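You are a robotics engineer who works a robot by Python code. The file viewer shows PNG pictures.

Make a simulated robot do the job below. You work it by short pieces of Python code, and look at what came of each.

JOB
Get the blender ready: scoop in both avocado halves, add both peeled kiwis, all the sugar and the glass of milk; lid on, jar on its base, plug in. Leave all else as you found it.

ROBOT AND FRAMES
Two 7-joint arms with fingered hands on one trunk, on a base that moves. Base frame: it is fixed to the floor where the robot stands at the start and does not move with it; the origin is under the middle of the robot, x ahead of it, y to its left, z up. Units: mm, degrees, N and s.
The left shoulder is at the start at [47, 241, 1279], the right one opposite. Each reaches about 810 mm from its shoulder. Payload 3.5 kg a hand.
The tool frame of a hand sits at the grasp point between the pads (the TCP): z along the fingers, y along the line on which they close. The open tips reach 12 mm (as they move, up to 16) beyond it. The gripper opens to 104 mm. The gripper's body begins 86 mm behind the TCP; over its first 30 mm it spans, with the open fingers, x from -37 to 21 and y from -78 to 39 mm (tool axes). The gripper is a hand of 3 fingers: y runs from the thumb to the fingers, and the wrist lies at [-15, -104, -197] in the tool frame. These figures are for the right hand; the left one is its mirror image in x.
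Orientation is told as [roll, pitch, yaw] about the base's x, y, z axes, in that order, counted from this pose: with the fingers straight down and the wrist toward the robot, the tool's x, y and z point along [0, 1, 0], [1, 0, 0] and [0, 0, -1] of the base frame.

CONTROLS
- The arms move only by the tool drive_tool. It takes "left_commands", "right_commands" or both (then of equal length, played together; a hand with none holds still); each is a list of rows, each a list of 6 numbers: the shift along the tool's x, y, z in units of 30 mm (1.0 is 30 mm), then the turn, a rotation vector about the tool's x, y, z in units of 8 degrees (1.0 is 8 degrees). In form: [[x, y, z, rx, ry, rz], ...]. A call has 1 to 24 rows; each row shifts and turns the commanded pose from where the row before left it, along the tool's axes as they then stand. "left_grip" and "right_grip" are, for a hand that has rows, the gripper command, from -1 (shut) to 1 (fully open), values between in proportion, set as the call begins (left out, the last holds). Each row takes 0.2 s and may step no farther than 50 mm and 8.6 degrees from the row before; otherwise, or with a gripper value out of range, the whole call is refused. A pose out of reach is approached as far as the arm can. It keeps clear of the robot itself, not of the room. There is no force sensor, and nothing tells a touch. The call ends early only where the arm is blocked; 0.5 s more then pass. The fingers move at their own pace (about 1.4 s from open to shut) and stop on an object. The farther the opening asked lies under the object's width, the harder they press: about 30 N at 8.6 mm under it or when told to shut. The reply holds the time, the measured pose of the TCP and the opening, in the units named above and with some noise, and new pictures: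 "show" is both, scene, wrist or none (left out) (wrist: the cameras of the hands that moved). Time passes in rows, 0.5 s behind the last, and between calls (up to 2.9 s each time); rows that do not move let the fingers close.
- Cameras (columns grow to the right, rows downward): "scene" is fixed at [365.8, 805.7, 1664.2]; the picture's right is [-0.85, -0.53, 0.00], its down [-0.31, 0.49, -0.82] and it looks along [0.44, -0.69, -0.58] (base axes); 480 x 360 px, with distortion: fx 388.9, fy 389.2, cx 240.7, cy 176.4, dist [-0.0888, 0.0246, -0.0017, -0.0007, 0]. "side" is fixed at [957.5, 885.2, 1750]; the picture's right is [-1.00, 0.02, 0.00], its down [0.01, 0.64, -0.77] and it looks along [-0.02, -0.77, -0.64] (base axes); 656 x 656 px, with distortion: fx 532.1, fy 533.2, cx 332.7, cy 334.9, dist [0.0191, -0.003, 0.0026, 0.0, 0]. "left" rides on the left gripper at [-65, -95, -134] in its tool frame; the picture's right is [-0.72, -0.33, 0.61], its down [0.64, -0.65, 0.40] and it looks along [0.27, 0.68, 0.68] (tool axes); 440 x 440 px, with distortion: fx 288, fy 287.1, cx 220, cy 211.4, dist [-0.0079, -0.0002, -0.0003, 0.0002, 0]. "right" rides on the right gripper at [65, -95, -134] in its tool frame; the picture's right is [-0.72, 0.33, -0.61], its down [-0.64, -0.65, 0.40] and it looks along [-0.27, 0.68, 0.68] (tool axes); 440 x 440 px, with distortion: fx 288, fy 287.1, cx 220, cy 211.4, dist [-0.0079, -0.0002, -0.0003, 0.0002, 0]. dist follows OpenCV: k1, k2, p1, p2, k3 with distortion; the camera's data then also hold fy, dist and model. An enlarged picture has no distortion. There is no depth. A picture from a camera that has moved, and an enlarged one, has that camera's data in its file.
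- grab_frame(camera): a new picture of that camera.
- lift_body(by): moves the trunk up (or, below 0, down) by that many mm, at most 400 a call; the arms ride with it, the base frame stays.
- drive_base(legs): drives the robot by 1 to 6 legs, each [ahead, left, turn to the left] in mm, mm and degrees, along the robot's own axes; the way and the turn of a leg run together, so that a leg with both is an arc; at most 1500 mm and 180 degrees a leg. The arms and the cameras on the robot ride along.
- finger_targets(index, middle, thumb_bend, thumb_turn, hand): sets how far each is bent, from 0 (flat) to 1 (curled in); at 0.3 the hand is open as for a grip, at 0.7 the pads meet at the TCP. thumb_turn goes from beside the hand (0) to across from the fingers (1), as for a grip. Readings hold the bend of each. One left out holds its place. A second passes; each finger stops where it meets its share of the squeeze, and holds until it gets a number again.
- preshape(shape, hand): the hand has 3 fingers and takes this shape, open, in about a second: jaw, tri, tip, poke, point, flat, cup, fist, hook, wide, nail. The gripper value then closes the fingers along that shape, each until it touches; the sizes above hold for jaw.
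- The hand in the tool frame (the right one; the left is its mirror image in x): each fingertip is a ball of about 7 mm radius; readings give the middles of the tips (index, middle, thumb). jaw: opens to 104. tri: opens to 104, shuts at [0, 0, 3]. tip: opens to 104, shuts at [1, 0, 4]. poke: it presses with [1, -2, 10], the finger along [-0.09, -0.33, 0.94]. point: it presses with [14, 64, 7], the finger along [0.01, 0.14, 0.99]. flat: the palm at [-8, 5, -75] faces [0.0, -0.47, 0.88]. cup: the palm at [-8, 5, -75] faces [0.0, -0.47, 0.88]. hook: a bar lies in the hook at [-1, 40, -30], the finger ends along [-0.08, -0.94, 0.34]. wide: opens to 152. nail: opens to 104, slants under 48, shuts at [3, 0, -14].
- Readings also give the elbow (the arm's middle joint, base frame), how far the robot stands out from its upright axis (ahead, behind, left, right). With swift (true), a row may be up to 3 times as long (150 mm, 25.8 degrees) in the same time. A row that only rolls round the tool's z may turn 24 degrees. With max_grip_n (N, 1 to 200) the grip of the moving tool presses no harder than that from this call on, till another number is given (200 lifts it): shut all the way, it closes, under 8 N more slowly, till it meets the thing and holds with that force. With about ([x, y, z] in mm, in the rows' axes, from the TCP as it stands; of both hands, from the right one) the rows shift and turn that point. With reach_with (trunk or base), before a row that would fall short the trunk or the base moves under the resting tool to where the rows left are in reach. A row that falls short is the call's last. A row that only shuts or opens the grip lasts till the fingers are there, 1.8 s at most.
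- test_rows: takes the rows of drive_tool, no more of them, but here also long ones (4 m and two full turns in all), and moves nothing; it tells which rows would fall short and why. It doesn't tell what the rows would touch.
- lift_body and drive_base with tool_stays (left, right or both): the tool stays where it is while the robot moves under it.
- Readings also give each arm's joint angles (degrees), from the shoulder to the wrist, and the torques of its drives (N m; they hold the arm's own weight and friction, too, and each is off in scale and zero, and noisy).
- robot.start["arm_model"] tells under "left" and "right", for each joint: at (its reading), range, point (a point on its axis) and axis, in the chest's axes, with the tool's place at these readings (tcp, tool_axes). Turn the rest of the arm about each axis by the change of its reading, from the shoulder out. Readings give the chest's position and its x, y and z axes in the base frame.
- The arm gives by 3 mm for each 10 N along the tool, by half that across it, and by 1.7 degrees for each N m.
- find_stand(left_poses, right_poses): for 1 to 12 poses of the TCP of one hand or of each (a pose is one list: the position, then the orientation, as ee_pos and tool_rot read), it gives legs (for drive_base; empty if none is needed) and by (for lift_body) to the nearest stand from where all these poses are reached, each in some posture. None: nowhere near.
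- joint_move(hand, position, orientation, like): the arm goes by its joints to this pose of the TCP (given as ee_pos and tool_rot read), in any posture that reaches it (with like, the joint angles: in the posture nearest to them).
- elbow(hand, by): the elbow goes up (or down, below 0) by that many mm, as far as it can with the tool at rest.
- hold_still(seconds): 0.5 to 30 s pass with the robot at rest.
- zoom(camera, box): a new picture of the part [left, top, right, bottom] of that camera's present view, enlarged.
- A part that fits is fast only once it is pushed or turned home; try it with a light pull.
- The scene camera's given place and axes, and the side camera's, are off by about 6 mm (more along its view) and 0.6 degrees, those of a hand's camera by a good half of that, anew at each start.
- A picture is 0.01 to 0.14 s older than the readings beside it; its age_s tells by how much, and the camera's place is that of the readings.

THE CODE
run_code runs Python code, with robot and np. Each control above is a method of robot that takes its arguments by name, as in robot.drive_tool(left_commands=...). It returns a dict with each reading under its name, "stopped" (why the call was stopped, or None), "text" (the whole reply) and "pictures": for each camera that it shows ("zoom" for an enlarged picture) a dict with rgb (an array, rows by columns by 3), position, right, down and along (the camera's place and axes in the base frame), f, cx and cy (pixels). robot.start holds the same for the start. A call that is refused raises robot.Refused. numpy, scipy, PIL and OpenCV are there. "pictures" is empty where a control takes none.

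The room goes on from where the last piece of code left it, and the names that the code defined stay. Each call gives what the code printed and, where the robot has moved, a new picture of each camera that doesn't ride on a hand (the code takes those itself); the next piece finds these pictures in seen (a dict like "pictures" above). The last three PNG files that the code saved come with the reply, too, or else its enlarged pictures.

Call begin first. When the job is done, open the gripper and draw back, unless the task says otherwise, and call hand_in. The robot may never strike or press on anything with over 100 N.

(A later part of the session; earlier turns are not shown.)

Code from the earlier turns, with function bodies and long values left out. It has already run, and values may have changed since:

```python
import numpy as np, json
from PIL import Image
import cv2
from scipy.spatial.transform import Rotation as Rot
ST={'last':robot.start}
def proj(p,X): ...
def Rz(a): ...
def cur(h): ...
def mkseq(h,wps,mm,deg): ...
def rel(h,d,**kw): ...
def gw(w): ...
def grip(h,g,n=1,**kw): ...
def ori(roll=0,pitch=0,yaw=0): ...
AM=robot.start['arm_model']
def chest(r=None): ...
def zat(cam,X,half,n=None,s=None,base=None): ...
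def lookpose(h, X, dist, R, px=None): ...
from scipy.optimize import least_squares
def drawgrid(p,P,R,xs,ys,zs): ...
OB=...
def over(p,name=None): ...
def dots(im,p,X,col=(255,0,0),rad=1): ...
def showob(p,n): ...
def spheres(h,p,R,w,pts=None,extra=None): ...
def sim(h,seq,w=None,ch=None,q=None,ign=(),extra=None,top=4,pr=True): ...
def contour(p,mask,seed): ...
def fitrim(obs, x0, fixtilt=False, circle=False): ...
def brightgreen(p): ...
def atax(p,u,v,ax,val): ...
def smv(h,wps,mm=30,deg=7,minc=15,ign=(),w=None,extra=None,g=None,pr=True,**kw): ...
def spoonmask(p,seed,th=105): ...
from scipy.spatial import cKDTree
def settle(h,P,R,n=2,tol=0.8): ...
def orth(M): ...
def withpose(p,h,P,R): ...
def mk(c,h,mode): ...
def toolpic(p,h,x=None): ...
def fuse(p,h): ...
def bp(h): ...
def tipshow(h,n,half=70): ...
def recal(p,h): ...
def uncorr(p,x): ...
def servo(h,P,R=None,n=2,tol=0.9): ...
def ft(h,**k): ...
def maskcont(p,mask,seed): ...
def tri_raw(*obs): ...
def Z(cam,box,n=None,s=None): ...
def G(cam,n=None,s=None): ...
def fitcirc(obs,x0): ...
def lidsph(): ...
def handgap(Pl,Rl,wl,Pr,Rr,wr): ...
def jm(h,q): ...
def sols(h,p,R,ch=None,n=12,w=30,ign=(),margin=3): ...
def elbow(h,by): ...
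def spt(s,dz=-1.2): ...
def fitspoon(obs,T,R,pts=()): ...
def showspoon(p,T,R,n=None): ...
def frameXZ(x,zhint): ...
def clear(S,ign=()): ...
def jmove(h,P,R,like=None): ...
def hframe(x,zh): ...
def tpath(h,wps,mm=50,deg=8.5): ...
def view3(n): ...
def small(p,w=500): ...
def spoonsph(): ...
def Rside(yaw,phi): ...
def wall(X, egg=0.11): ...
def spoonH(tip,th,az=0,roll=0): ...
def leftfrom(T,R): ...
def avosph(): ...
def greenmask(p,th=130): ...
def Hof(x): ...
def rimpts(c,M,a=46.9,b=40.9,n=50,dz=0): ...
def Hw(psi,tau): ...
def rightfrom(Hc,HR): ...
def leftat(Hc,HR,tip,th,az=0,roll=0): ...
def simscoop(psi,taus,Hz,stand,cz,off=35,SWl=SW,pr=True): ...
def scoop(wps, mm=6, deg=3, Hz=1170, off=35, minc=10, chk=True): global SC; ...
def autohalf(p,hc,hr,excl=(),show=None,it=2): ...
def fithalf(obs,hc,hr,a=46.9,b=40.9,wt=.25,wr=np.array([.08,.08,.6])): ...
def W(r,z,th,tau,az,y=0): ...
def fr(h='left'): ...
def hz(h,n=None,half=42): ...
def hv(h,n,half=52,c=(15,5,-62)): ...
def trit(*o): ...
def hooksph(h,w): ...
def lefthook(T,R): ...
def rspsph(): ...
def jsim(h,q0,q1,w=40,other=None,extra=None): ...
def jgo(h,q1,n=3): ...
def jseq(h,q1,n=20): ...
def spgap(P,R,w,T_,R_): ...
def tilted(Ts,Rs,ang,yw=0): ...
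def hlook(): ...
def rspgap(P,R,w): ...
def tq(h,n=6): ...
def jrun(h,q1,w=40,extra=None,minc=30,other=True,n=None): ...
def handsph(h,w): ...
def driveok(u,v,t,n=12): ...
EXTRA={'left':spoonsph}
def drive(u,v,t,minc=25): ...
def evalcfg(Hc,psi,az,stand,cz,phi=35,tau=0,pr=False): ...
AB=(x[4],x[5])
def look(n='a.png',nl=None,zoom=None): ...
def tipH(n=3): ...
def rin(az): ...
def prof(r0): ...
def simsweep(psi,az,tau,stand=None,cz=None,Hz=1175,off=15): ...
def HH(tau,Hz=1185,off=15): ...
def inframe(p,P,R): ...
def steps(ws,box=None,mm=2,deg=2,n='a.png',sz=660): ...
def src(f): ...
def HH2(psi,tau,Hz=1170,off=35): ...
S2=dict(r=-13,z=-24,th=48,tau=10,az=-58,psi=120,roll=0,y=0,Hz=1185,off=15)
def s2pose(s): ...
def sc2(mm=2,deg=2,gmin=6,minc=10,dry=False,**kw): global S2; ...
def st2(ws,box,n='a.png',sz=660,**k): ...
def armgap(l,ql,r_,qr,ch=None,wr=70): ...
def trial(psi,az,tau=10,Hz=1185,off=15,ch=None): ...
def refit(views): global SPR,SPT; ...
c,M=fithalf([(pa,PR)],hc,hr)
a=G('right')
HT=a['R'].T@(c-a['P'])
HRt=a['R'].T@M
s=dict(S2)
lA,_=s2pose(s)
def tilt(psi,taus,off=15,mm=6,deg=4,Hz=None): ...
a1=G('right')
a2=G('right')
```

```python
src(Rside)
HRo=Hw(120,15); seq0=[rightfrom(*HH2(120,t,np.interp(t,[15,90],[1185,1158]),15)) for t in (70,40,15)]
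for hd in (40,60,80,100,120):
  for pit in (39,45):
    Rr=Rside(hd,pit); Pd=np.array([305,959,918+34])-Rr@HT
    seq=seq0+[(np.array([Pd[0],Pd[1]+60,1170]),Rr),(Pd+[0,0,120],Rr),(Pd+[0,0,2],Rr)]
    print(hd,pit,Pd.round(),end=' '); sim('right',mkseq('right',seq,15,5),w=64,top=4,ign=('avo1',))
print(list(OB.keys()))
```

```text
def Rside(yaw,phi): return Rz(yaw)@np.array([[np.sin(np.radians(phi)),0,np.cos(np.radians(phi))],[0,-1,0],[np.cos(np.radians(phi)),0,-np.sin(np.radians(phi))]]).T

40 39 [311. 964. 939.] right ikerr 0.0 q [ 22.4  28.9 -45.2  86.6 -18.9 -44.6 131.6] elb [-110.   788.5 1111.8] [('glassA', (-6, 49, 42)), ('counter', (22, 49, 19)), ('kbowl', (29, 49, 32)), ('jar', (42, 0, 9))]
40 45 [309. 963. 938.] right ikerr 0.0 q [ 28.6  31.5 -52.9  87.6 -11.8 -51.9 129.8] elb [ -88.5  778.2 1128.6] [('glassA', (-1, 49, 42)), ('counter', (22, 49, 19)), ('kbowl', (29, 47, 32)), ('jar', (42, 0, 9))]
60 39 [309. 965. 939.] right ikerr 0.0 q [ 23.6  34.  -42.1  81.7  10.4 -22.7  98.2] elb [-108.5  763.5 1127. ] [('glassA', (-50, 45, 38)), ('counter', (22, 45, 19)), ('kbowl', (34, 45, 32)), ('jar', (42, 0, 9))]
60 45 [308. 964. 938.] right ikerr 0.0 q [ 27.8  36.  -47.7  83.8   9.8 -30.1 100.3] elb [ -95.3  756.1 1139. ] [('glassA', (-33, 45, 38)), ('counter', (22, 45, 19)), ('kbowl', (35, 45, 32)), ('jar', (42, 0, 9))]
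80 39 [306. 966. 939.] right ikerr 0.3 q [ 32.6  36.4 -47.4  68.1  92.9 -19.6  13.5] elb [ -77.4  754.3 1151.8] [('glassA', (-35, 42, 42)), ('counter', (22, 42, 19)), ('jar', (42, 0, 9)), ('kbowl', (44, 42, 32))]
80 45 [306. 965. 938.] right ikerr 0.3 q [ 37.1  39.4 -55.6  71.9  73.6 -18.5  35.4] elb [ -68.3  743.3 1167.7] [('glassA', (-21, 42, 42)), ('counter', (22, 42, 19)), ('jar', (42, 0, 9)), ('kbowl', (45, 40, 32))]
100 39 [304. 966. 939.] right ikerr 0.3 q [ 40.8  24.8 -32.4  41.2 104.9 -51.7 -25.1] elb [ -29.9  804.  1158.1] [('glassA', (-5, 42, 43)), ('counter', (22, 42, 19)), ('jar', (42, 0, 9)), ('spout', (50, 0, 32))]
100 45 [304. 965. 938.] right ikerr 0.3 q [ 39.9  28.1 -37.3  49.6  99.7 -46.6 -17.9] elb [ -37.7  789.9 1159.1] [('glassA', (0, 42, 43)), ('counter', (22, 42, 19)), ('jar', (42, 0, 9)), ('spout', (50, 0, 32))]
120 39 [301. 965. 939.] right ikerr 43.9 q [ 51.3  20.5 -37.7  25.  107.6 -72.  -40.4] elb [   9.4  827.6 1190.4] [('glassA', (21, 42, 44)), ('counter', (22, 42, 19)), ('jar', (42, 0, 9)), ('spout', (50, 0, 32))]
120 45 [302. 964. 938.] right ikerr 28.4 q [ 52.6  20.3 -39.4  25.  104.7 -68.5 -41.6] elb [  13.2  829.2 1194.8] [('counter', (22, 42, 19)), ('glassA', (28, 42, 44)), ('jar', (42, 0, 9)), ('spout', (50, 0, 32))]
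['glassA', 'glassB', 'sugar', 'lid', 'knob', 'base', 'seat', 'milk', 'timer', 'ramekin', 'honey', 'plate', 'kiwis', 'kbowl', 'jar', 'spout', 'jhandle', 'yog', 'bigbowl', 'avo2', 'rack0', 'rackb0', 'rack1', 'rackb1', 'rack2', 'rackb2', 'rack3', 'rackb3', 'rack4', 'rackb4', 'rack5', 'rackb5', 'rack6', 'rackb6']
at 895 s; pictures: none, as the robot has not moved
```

```python
print({k:OB[k] for k in('glassA','kbowl','jar','plate','yog')}); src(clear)
_,_,q15=sim('right',mkseq('right',seq0,15,5),w=64,pr=False)
res=[]
for u,v in ((130,1000),(135,1050),(135,1120),(140,1200),(150,1280),(200,960),(330,880),(400,880),(250,800),(300,800)):
  for hd in (-20,0,20,40,60,80,110):
    Rr=Rside(hd,42); Pd=np.array([u,v,901+34])-Rr@HT
    q=q15; e=0
    l=[(Pd+[0,0,230],Rr),(Pd+[0,0,100],Rr),(Pd+[0,0,2],Rr)]
    e,b,q=sim('right',l,w=100,q=q15,top=5,pr=False)
    b=[x for x in b if x[0]!='counter']
    if e<2: res.append((b[0][1][0],u,v,hd,b[0][0],q.round().tolist()))
for x in sorted(res,reverse=True)[:25]: print(x)
```

```text
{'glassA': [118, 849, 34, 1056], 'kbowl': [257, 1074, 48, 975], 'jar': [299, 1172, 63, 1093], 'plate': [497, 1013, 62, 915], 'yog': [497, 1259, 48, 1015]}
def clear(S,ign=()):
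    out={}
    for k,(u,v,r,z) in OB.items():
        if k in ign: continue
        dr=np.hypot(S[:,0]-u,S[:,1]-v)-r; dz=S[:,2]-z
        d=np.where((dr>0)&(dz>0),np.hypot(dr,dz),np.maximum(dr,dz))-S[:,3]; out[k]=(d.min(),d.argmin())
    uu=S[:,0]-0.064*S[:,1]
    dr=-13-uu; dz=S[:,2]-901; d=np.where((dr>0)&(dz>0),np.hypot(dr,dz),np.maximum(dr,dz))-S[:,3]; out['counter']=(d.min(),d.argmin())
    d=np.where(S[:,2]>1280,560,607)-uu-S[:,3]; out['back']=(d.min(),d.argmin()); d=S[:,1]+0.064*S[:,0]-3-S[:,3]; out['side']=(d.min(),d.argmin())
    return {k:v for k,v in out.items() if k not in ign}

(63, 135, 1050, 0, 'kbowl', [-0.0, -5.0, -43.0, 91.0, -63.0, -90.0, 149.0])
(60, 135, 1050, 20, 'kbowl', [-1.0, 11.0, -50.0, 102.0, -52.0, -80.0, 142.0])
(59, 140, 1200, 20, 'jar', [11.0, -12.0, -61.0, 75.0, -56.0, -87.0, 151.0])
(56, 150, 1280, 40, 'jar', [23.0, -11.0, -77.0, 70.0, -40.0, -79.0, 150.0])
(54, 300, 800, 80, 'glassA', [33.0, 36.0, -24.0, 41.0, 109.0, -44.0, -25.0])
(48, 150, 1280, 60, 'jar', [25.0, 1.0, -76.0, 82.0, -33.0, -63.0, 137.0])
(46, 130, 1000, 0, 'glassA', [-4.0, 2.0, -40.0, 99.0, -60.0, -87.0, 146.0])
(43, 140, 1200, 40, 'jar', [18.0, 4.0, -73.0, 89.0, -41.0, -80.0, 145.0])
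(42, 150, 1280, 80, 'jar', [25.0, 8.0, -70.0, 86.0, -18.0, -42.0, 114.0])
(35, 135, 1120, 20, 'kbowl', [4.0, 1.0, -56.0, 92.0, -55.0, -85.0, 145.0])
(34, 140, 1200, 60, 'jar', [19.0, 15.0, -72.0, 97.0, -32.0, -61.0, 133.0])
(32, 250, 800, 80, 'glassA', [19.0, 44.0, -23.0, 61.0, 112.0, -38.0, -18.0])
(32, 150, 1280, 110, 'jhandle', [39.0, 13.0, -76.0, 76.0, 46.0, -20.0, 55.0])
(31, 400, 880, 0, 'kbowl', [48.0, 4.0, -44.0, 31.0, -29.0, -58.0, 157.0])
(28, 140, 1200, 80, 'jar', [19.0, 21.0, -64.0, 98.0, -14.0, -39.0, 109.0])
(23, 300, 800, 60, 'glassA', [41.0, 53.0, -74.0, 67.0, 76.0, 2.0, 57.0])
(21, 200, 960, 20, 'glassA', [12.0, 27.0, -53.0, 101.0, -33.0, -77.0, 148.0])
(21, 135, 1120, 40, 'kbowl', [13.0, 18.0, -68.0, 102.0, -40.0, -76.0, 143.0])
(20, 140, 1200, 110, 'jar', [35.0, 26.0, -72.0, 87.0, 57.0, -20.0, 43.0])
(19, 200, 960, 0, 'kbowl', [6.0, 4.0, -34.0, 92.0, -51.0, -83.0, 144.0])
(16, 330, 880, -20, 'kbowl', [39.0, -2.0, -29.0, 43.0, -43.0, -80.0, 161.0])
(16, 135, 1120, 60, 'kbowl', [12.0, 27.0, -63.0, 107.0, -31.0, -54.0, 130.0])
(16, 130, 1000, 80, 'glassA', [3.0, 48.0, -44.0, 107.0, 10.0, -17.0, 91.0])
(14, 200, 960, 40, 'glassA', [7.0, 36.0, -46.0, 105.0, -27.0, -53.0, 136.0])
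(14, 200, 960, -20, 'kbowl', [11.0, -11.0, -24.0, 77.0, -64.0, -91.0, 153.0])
at 895 s; pictures: none, as the robot has not moved
```

```python
EXTRA_old=EXTRA['right']
Rr=Rside(80,42); Pd=np.array([300,790,901+34])-Rr@HT
Rlev=rightfrom(*HH2(100,10,1185,15))[1]
seq=seq0+[(np.array([305,1000,1185]),Rlev),(Pd+[0,0,200],Rz(-15)@Rlev),(Pd+[0,0,90],Rr),(Pd+[0,0,20],Rr)]
e,b,q=sim('right',mkseq('right',seq,15,5),w=64,extra=avosph(),top=4)
if e<2 and b[0][1][0]>10:
    smv('right',seq,14,6,w=64,extra=avosph(),minc=10); fr('right'); a=G('right',s=2); Image.fromarray(over(a)).save('a.png')
```

```text
right ikerr 0.3 q [ 32.3  37.7 -21.9  45.  106.3 -45.8 -20.9] elb [ -77.4  740.4 1163.2] [('counter', (-3, 55, 43)), ('jar', (19, 0, 42)), ('spout', (23, 0, 41)), ('jhandle', (65, 0, 42))]
at 895 s; pictures: none, as the robot has not moved
```

```python
sim('right',mkseq('right',seq,15,5),w=64,top=2)
smv('right',seq,14,6,w=64,extra=avosph(),minc=10,ign=('counter',)); fr('right'); a=G('right',s=2); im=over(a); hc=a['P']+a['R']@HT; hr=a['R']@HRt; dots(im,a,rimpts(hc,hr,*AB),(255,0,0),1); Image.fromarray(im).save('a.png'); print(a['P'],hc)
```

```text
right ikerr 0.3 q [ 32.3  37.7 -21.9  45.  106.3 -45.8 -20.9] elb [ -77.4  740.4 1163.2] [('counter', (23, 55, 19)), ('jar', (42, 0, 9))]
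right ikerr 0.3 q [ 32.3  37.7 -21.9  45.  106.4 -45.8 -20.9] elb [ -77.4  740.4 1163.3] [('jar', (19, 0, 42)), ('spout', (23, 0, 41)), ('jhandle', (65, 0, 42)), ('glassA', (66, 55, 39))]
63.0 [[6.5, 43.6, 3.7], [-11.1, 38.2, 3.8], [-1.0, -37.8, 3.4]] [0.42, 0.46, 0.47, 1.0]
[301.3 797.6 940.8] [300.1 791.2 954.3]
at 908 s; pictures: scene, side, a.png
```

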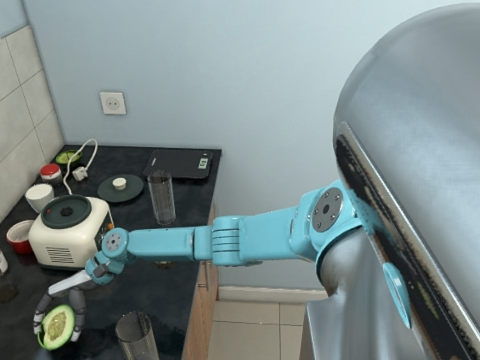

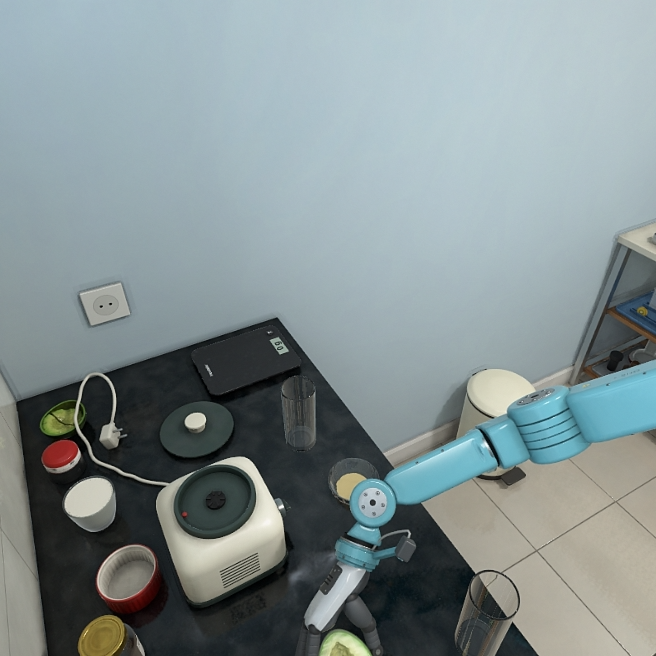

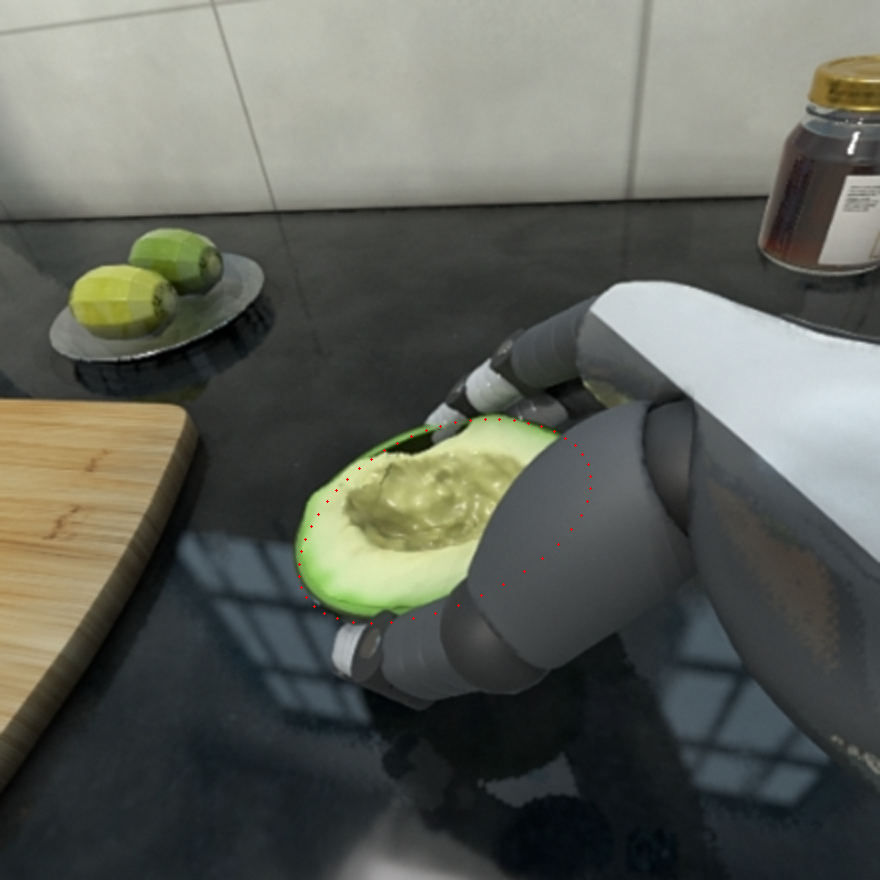

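```python
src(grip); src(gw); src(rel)
P,R=cur('right'); smv('right',[(P+[0,0,-18],R)],4,3,w=64,minc=2,extra=np.zeros((0,4)))
grip('right',gw(76),3); robot.hold_still(seconds=0.5); grip('right',1,3); robot.hold_still(seconds=1.5); fr('right')
a=G('right',s=2); Image.fromarray(over(a)).save('a.png')
```

```text
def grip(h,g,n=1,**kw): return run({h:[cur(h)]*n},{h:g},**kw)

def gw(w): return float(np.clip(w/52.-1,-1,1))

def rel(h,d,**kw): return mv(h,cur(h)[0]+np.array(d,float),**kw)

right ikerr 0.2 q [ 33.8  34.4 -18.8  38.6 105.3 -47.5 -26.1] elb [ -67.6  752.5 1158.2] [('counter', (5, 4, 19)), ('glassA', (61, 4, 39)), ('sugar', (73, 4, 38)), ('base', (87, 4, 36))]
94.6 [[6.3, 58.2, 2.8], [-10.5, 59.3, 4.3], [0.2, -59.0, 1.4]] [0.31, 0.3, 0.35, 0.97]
at 918 s; pictures: scene, side, a.png
```

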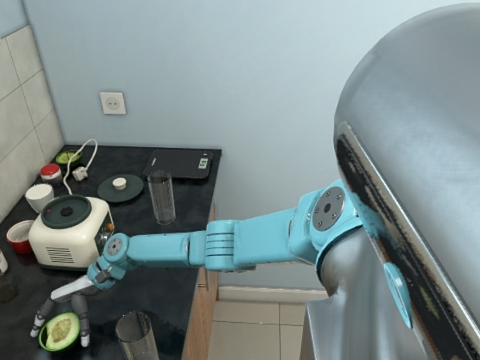

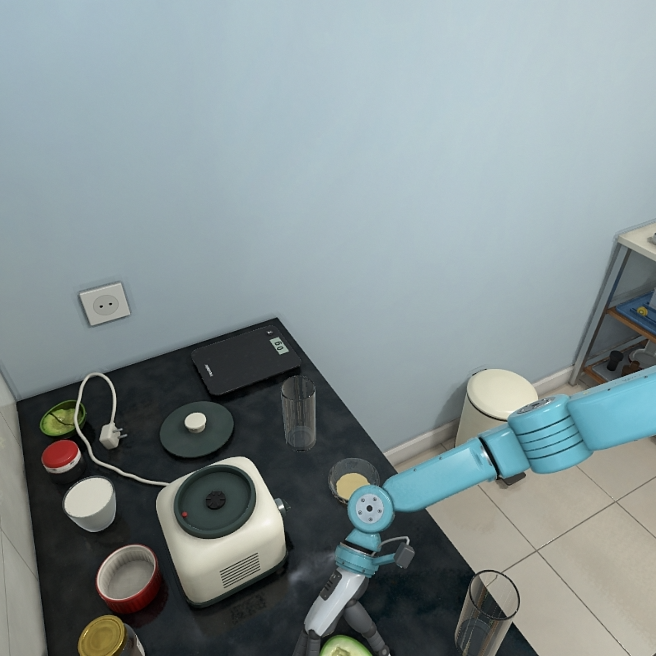

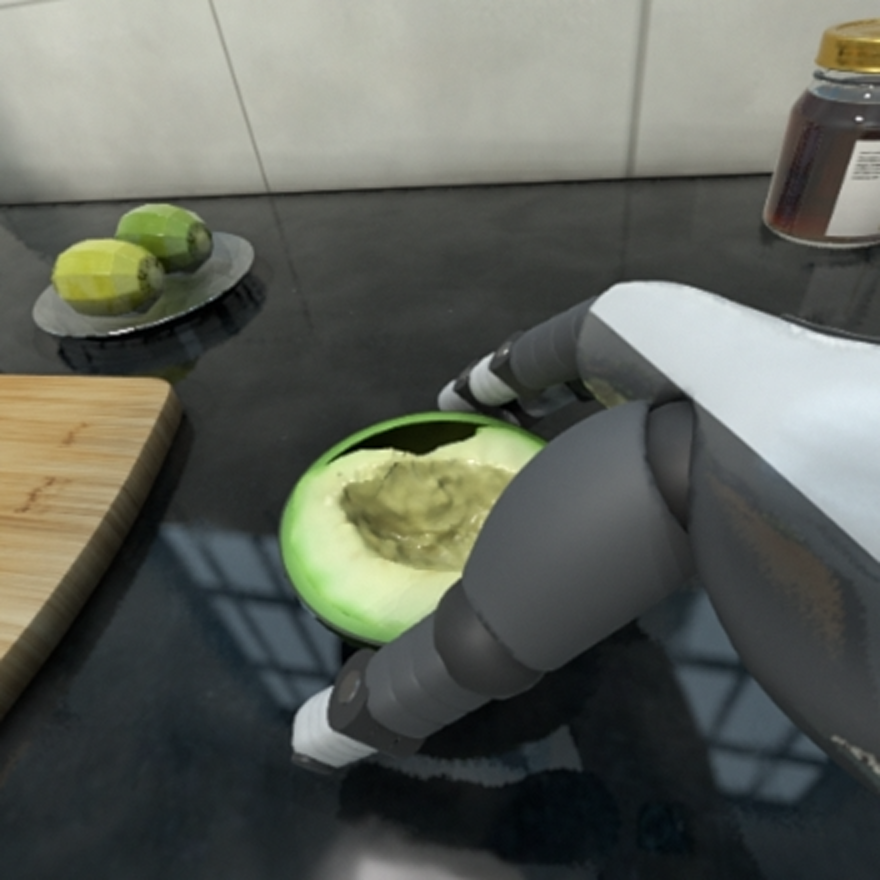

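```python
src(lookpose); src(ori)
EXTRA.pop('right',None)
P,R=cur('right'); smv('right',[(P-R[:,2]*25+[0,0,15],R),(P-R[:,2]*40+[0,0,90],R)],10,4,w=104,minc=2)
a=G('right',s=2); Image.fromarray(over(a)).save('a.png'); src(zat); print(AM['right']['range'])
```

```text
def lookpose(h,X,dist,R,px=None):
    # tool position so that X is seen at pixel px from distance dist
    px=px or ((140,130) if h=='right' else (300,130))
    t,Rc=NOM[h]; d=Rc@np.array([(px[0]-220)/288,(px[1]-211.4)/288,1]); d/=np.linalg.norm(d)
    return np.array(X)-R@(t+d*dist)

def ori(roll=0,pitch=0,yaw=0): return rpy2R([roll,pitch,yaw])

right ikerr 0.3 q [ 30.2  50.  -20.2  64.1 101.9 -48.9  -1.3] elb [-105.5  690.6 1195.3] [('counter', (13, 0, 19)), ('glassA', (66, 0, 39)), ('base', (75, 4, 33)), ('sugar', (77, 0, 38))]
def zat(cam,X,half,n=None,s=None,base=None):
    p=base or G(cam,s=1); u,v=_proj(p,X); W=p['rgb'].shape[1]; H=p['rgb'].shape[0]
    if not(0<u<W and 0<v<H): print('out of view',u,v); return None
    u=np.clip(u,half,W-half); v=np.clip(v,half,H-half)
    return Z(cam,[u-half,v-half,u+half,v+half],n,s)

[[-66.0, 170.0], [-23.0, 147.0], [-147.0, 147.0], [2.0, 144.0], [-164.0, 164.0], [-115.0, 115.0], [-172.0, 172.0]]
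at 923 s; pictures: scene, side, a.png
```

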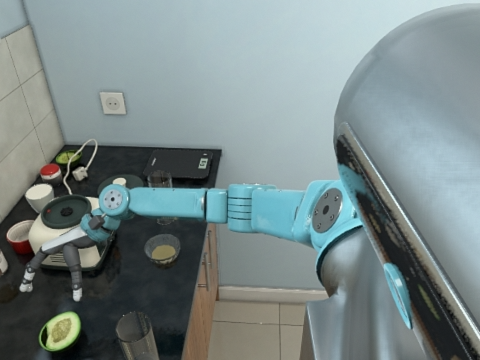

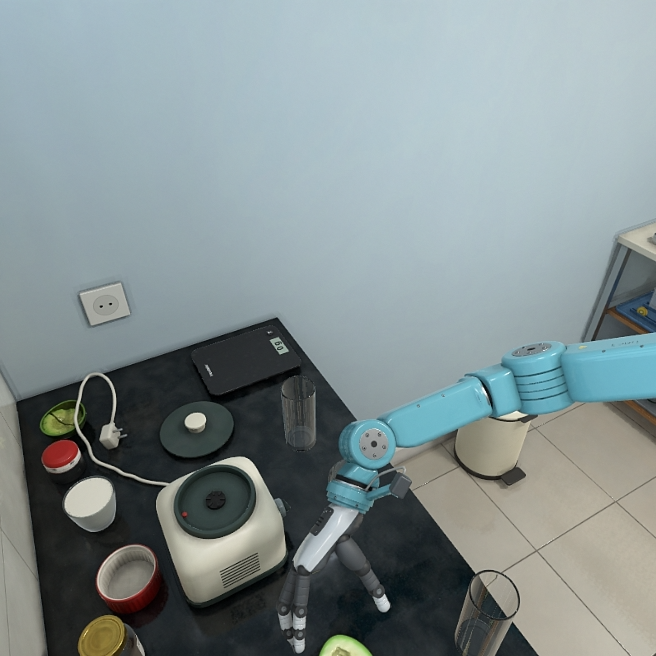

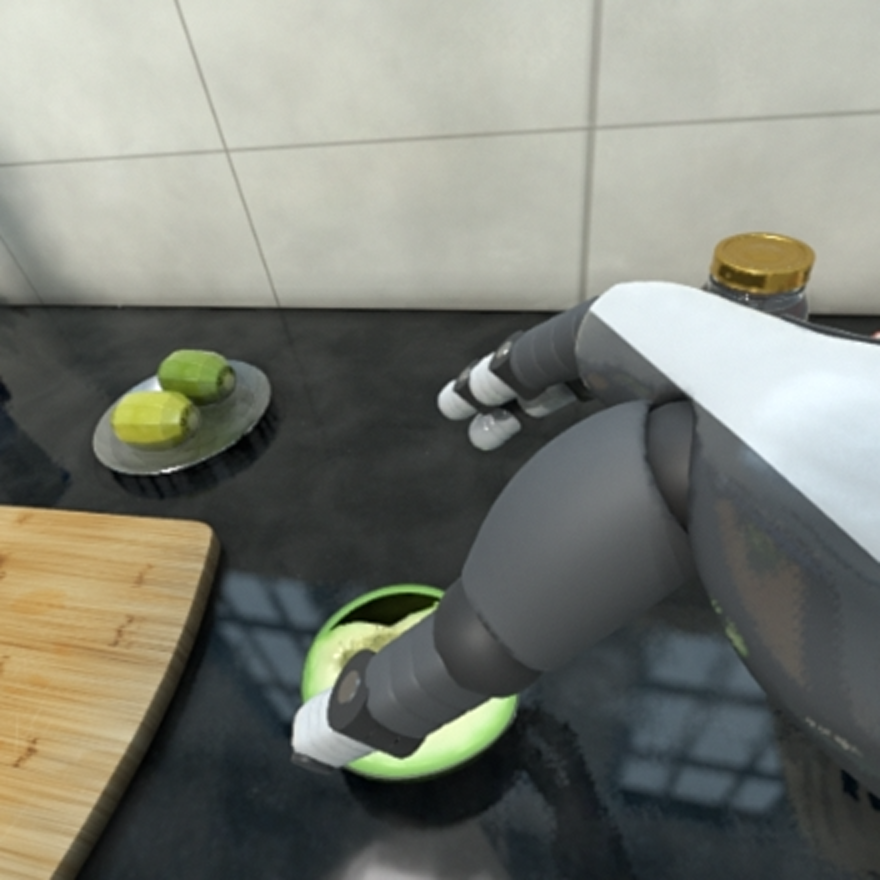

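```python
X=np.array([300,788,935.]); Rl=ori(0,15,-10); Pl=lookpose('right',X,230,Rl,(130,200)); print(Pl)
P,R=cur('right')
smv('right',[(P+[0,0,30],R),(Pl,Rl)],15,6,w=104,minc=15)
pz=zat('right',X,75,'a.png'); ps=zat('scene',X,35,'b.png')
```

```text
[266.6 731.8 996.5]
right ikerr 0.0 q [ 49.7  52.1 -49.   73.1  56.1 -67.5  24.5] elb [ -61.9  690.8 1237.5] [('counter', (70, 10, 19)), ('base', (82, 10, 13)), ('glassA', (96, 3, 32)), ('seat', (128, 0, 10))]
at 928 s; pictures: scene, side, a.png, b.png
```

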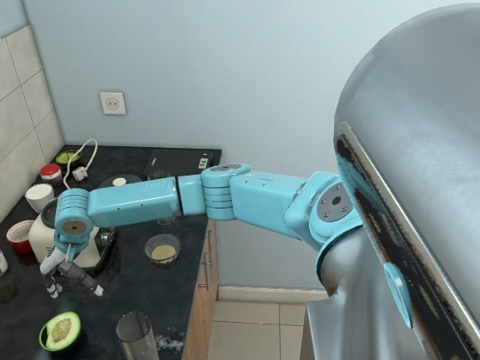

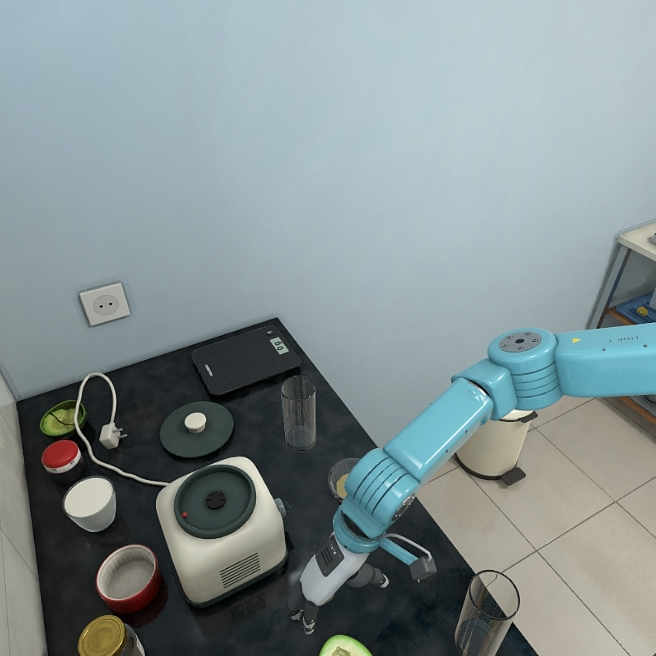

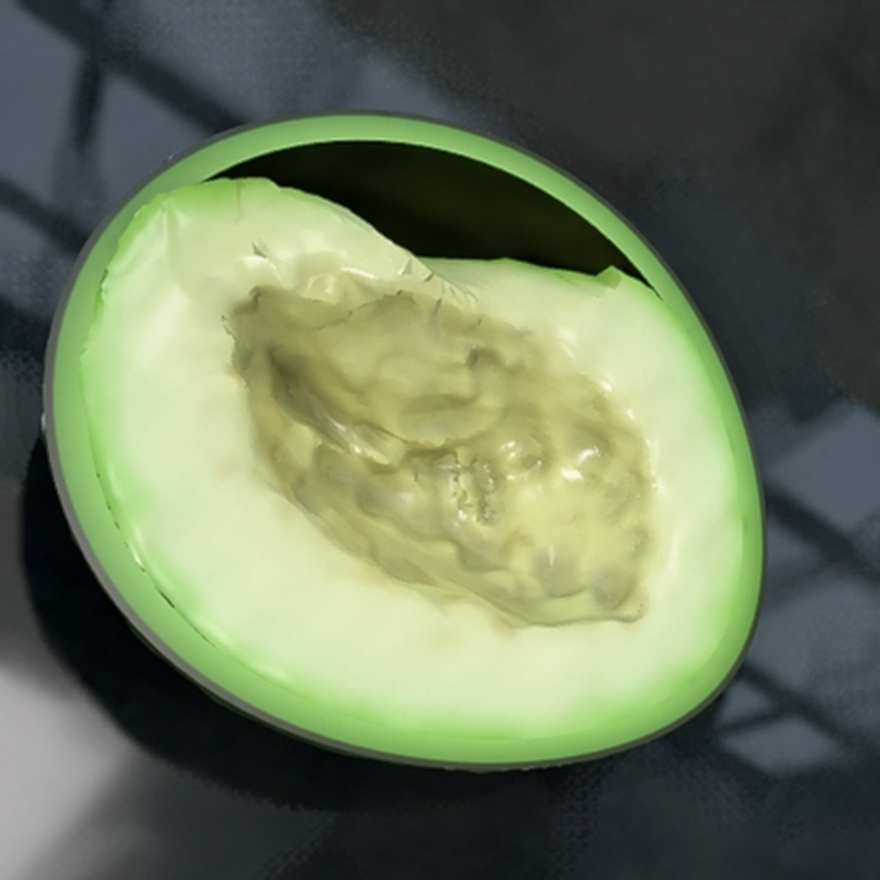

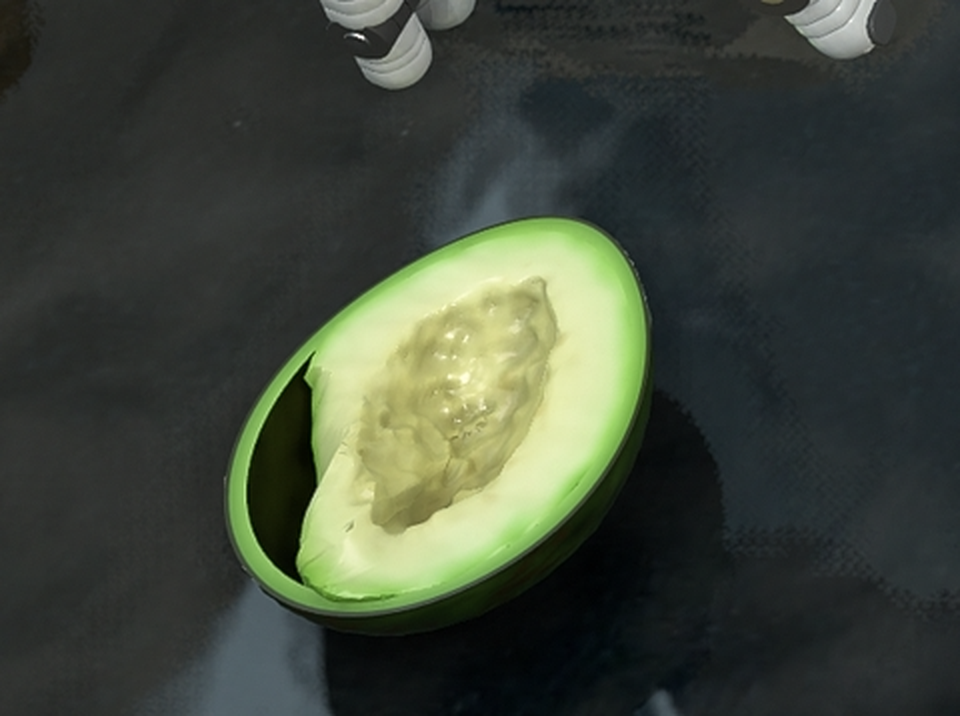

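```python
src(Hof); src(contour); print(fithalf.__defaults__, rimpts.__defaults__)
P1=np.array([(46,380),(60,300),(95,235),(150,182),(220,137),(290,116),(360,111),(430,118),(500,143),(570,183),(640,240),(700,315),(742,400),(765,490),(765,580),(745,655),(700,710),(640,745),(560,764),(470,767),(390,758),(310,738),(230,702),(160,650),(100,570),(58,470)],float)
P2=np.array([(225,490),(235,440),(265,390),(310,340),(370,288),(430,250),(490,225),(545,216),(595,227),(628,260),(648,310),(650,365),(632,430),(600,487),(550,537),(490,577),(425,606),(360,617),(305,610),(262,583),(235,545)],float)
c0=np.array([300,788,935.]); M0=Rz(80)
c,M=fithalf([(pz,P1),(ps,P2)],c0,M0,46.9,40.9,.02,np.array([.02,.02,.02])); print(c,M.round(3),np.degrees(np.arctan2(M[1,0],M[0,0])))
im=over(pz); dots(im,pz,rimpts(c,M,46.9,40.9),(255,0,0),2); Image.fromarray(im).save('a.png')
for sgn in (1,-1):
    q=None
    for yaw in range(0,200,20):
        e,b,q=sim('right',[(np.array([300,790,960.]),ori(0,0,-10+sgn*yaw))],w=80,q=q,pr=False); print(-10+sgn*yaw,round(e),b[0][0],b[0][1][0],b[1][0],b[1][1][0],q.round())
```

```text
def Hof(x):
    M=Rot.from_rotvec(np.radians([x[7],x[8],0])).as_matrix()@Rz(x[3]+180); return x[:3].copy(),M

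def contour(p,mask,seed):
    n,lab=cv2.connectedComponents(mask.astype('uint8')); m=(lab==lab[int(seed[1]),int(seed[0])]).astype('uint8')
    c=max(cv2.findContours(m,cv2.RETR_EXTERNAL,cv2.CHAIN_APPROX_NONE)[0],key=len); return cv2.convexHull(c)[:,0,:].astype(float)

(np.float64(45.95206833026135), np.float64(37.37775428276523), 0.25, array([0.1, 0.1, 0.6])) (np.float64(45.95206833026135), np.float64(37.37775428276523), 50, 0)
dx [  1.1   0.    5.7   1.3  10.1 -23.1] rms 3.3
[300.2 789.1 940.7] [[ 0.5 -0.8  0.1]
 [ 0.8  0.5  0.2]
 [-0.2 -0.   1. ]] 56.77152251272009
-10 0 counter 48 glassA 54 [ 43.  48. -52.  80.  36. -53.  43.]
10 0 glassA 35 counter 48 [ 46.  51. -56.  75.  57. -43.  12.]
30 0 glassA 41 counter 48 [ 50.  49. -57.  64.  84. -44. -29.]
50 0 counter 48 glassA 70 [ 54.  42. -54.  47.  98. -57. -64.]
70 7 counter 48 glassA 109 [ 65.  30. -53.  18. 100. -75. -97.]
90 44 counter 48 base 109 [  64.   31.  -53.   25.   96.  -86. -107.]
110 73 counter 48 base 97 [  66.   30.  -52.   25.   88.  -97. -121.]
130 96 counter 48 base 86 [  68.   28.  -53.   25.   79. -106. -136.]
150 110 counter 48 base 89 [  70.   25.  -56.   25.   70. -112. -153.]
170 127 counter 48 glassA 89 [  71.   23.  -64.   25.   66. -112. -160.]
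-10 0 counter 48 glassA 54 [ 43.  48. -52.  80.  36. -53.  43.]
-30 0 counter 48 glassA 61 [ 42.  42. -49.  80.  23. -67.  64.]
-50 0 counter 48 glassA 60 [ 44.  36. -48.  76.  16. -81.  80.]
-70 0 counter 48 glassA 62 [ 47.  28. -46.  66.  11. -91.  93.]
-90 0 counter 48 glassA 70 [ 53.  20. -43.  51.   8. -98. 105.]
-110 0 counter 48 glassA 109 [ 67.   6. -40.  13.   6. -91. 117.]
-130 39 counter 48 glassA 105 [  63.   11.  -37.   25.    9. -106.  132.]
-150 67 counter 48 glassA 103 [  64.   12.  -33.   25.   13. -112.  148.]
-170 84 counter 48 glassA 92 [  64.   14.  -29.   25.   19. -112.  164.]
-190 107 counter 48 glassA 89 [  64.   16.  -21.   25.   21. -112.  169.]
at 928 s; pictures: a.png
```

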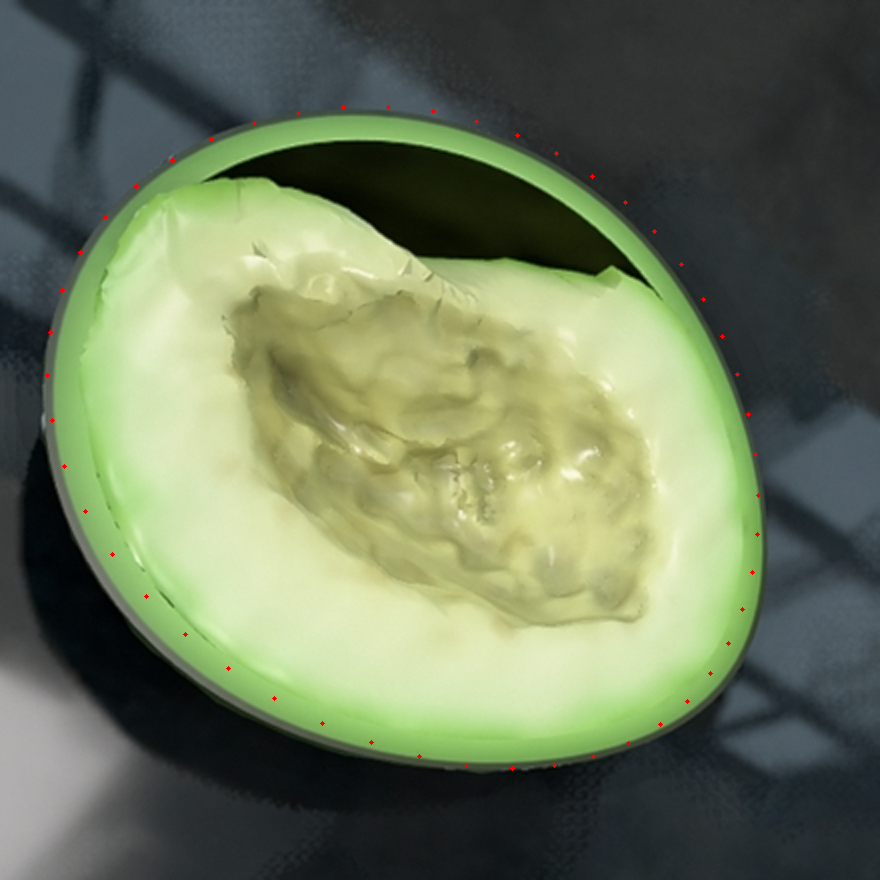

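```python
Rl2=ori(0,0,-75); Pl2=lookpose('right',X,230,Rl2,(140,150)); print(Pl2)
smv('right',[(cur('right')[0]+[0,0,30],cur('right')[1]),(Pl2,Rl2)],15,6,w=104,minc=15)
pz2=zat('right',X,75,'a.png')
```

```text
[206.3 829.1 966.6]
right ikerr 0.0 q [  40.3   37.2  -53.3   94.5   17.4 -108.4  112. ] elb [ -53.7  751.1 1171.4] [('glassA', (16, 13, 35)), ('counter', (55, 13, 9)), ('base', (84, 0, 14)), ('seat', (128, 0, 13))]
at 934 s; pictures: scene, side, a.png
```

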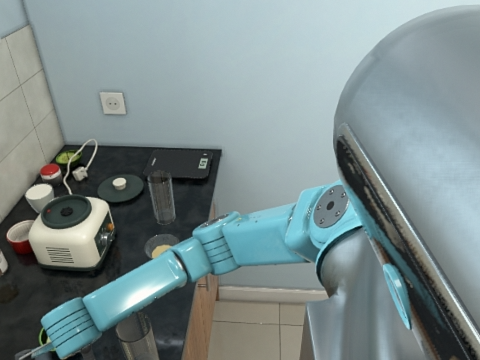

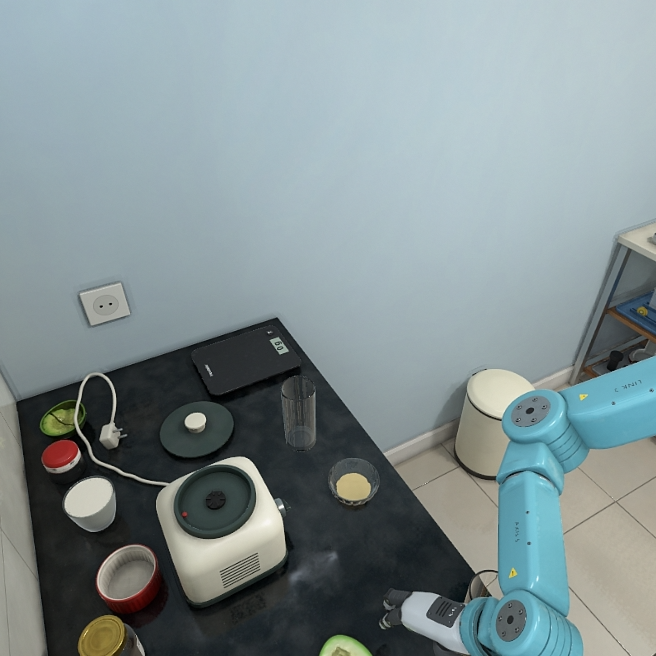

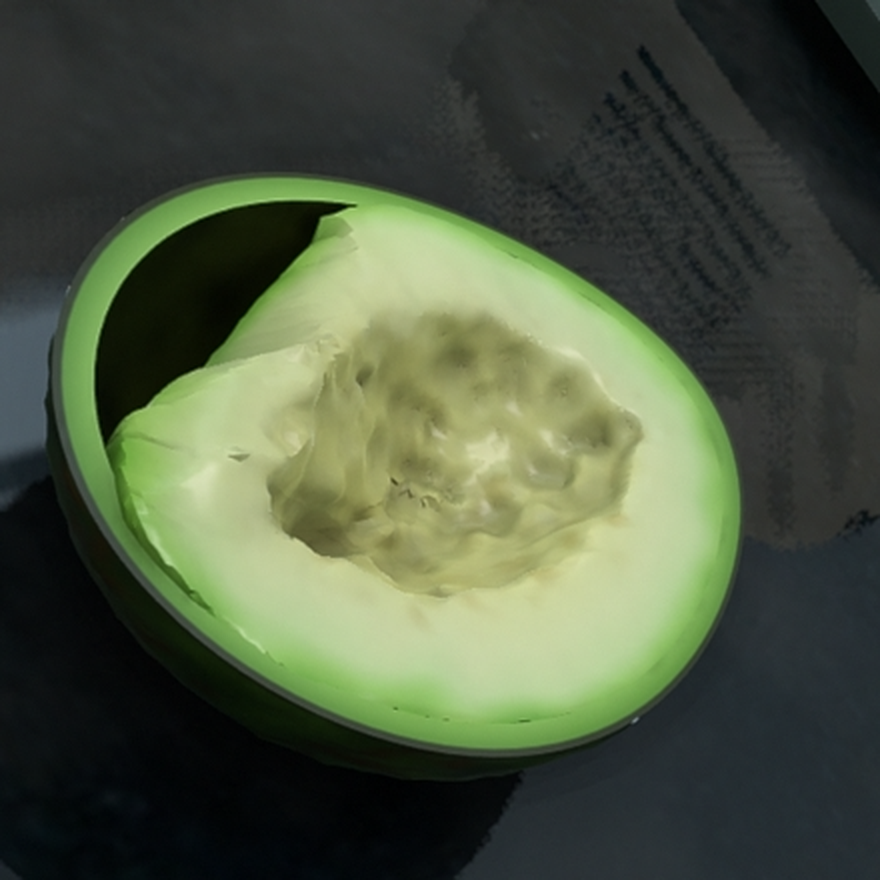

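```python
P3=np.array([(53,380),(62,315),(90,255),(135,210),(195,182),(265,172),(340,177),(410,196),(490,226),(570,268),(640,317),(700,378),(735,445),(743,515),(733,590),(700,655),(650,708),(585,742),(510,757),(435,751),(360,730),(280,693),(200,640),(130,570),(78,485)],float)
ASY=.11
def rimpts(c,M,a=None,b=None,n=50,dz=0,asy=None):
    a=a or AB[0]; b=b or AB[1]; asy=ASY if asy is None else asy
    t=np.linspace(0,2*np.pi,n); return c+np.c_[a*np.cos(t),b*np.sin(t)*(1+asy*np.cos(t)),np.full(n,dz)]@M.T
def fitfree(obs,hc,hr,a=46.9,b=40.9,wt=.02,wr=.01,wab=.05,asy=None):
    def mk(x): return hc+hr@x[:3], hr@Rot.from_rotvec(np.radians(x[3:6])).as_matrix()
    def f(x):
        c,M=mk(x); X=rimpts(c,M,a+x[6],b+x[7],n=400,asy=asy); r=[]
        for p,P in obs:
            uv=proj(p,X); d,i=cKDTree(uv).query(P,k=2); A,B=uv[i[:,0]],uv[i[:,1]]; e=B-A; L=np.linalg.norm(e,axis=1)+1e-9
            dist=((P-A)[:,0]*e[:,1]-(P-A)[:,1]*e[:,0])/L*np.where(np.abs(i[:,1]-i[:,0])==1,np.sign(i[:,1]-i[:,0]),-np.sign(i[:,1]-i[:,0]))
            r+=list(dist*np.linalg.norm(c-p['position'])/(p['f']*p.get('s',1)))
        return np.r_[r,x[:3]*wt,x[3:6]*wr,x[6:]*wab]
    s=least_squares(f,np.zeros(8),loss='soft_l1',f_scale=.5); c,M=mk(s.x)
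    print('c',c.round(1),'head',np.degrees(np.arctan2(M[1,0],M[0,0])).round(1),'n',M[:,2].round(3),'ab',(a+s.x[6]).round(1),(b+s.x[7]).round(1),'dx',s.x[:6].round(1),'rms',np.sqrt(np.mean(s.fun[:-8]**2)).round(2)); return c,M,(a+s.x[6],b+s.x[7])
for h0 in (60,80,100):
    c,M,ab=fitfree([(pz,P1),(pz2,P3)],c0,Rz(h0))
im=over(pz); dots(im,pz,rimpts(c,M,*ab),(255,0,0),2); dots(im,pz,c+np.outer(np.linspace(-45,45,19),M[:,0]),(255,0,255),2); im2=over(pz2); dots(im2,pz2,rimpts(c,M,*ab),(255,0,0),2); dots(im2,pz2,c+np.outer(np.linspace(-45,45,19),M[:,0]),(255,0,255),2); Image.fromarray(np.hstack([small(im,660),small(im2,660)])).save('a.png')
```

```text
c [299.6 786.5 934.5] head 79.7 n [-0.  0.  1.] ab 47.8 41.4 dx [-1.5 -0.4 -0.5 -0.8  0.5 19.7] rms 0.79
c [299.6 786.5 934.5] head 79.7 n [-0.  0.  1.] ab 47.8 41.4 dx [-1.5  0.1 -0.5 -0.7  0.7 -0.3] rms 0.79
c [299.6 786.5 934.5] head 79.7 n [-0.  0.  1.] ab 47.8 41.4 dx [ -1.4   0.6  -0.5  -0.6   0.8 -20.3] rms 0.79
at 934 s; pictures: a.png
```

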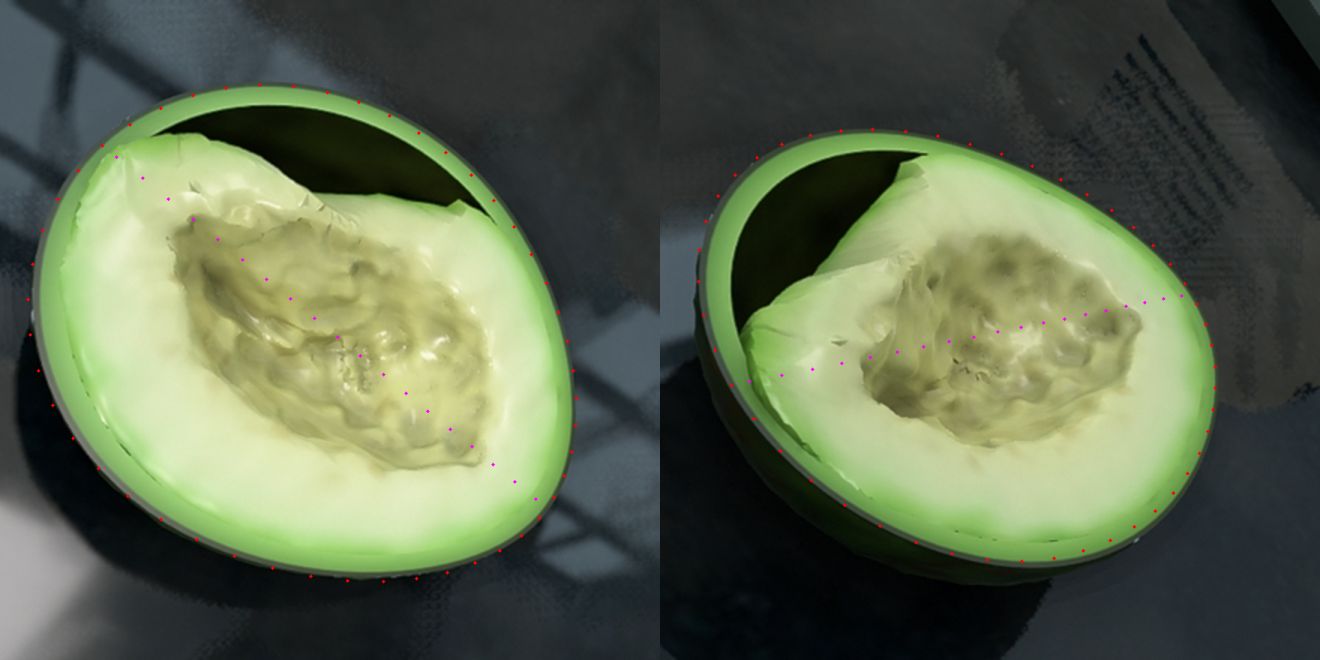

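```python
HC1,HM1=c,M
P,R=cur('right'); Rl=ori(0,0,20); Pl=lookpose('right',[170,1060,901],330,Rl,(140,160)); print(Pl)
smv('right',[(P+[40,-20,60],R),(np.array([240,850,1150.]),ori(0,0,-40)),(Pl+[0,0,20],Rl)],15,6,w=104,minc=15)
a=G('right',s=2); im=over(a)
for u in range(50,301,50):
    for v in range(950,1251,50):
        x=proj(a,np.array([u,v,901.])); cv2.circle(im,(int(x[0]),int(x[1])),3,(255,0,0),-1); 
        if u in(100,200): cv2.putText(im,f'{u},{v}',(int(x[0]),int(x[1])),0,.45,(255,255,0),1)
Image.fromarray(im).save('a.png')
```

```text
[  77.5  941.7 1010.4]
right ikerr 0.9 q [ 30.4  67.4 -57.4 141.   27.8 -65.5  53.8] elb [-144.4  644.3 1245.2] [('glassA', (29, 0, 35)), ('counter', (67, 0, 9)), ('kbowl', (122, 28, 9)), ('base', (145, 4, 16))]
at 943 s; pictures: scene, side, a.png
```

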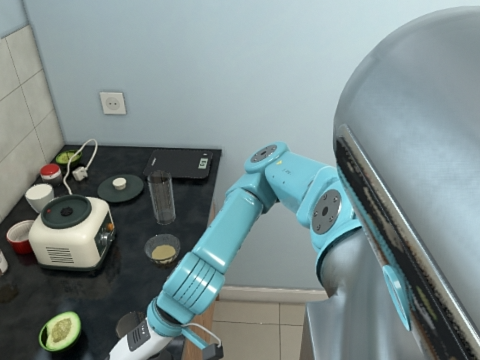

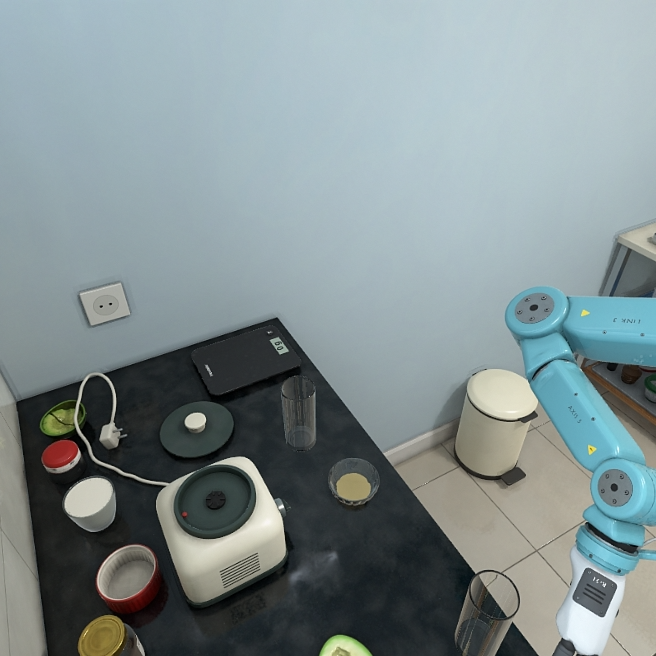

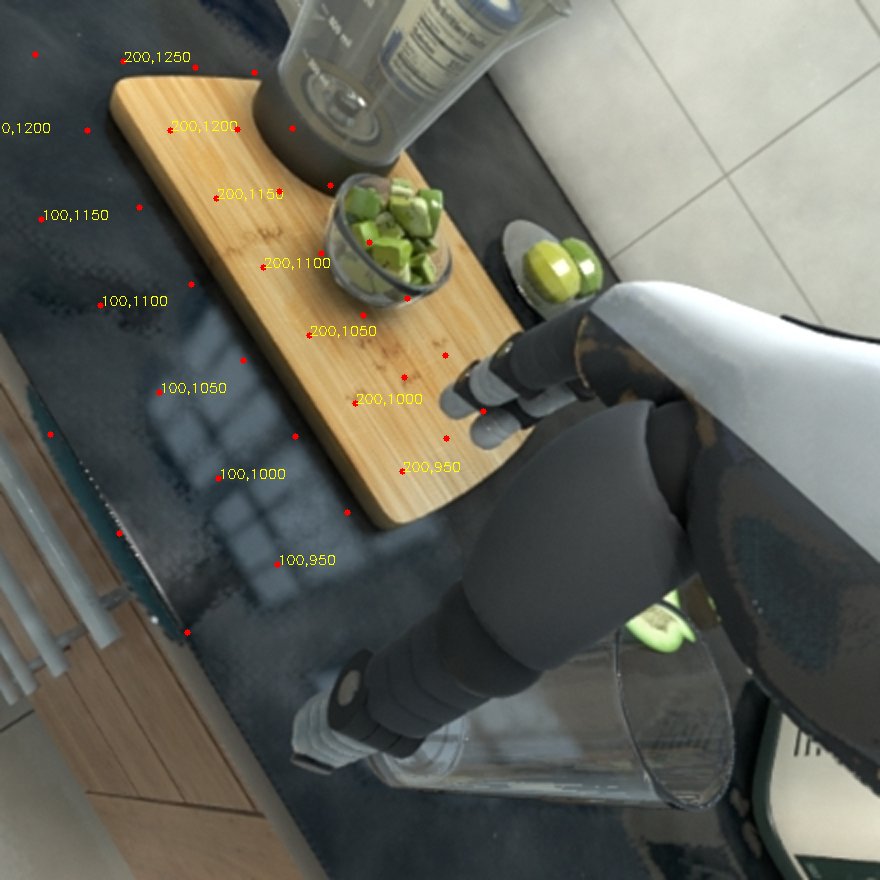

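```python
q0=np.array([43,48,-52,80,36,-53,43.])
for uv in ((300,787),(270,780),(260,740),(240,720),(220,975)):
    out=[]
    for ys in ((-10,20,50,80),(-10,-40,-70,-100)):
        q=q0;em=0;bm=(999,'')
        for yaw in ys:
            e,b,q=sim('right',[(np.array([*uv,933.+(17 if uv[1]>900 else 0)]),ori(0,0,yaw))],w=104,q=q,pr=False,ign=('counter',)); em=max(em,e); bm=min(bm,(b[0][1][0],b[0][0]))
        out.append((round(em),bm))
    print(uv,out)
print(chest()[0])
```

```text
(300, 787) [(35, (17, 'glassA')), (0, (36, 'glassA'))]
(270, 780) [(13, (3, 'glassA')), (0, (13, 'glassA'))]
(260, 740) [(24, (7, 'glassA')), (0, (7, 'glassA'))]
(240, 720) [(17, (5, 'glassA')), (0, (5, 'glassA'))]
(220, 975) [(0, (-16, 'kbowl')), (0, (-7, 'kbowl'))]
[-244.6 1153.9 1360.1]
at 943 s; pictures: none, as the robot has not moved
```

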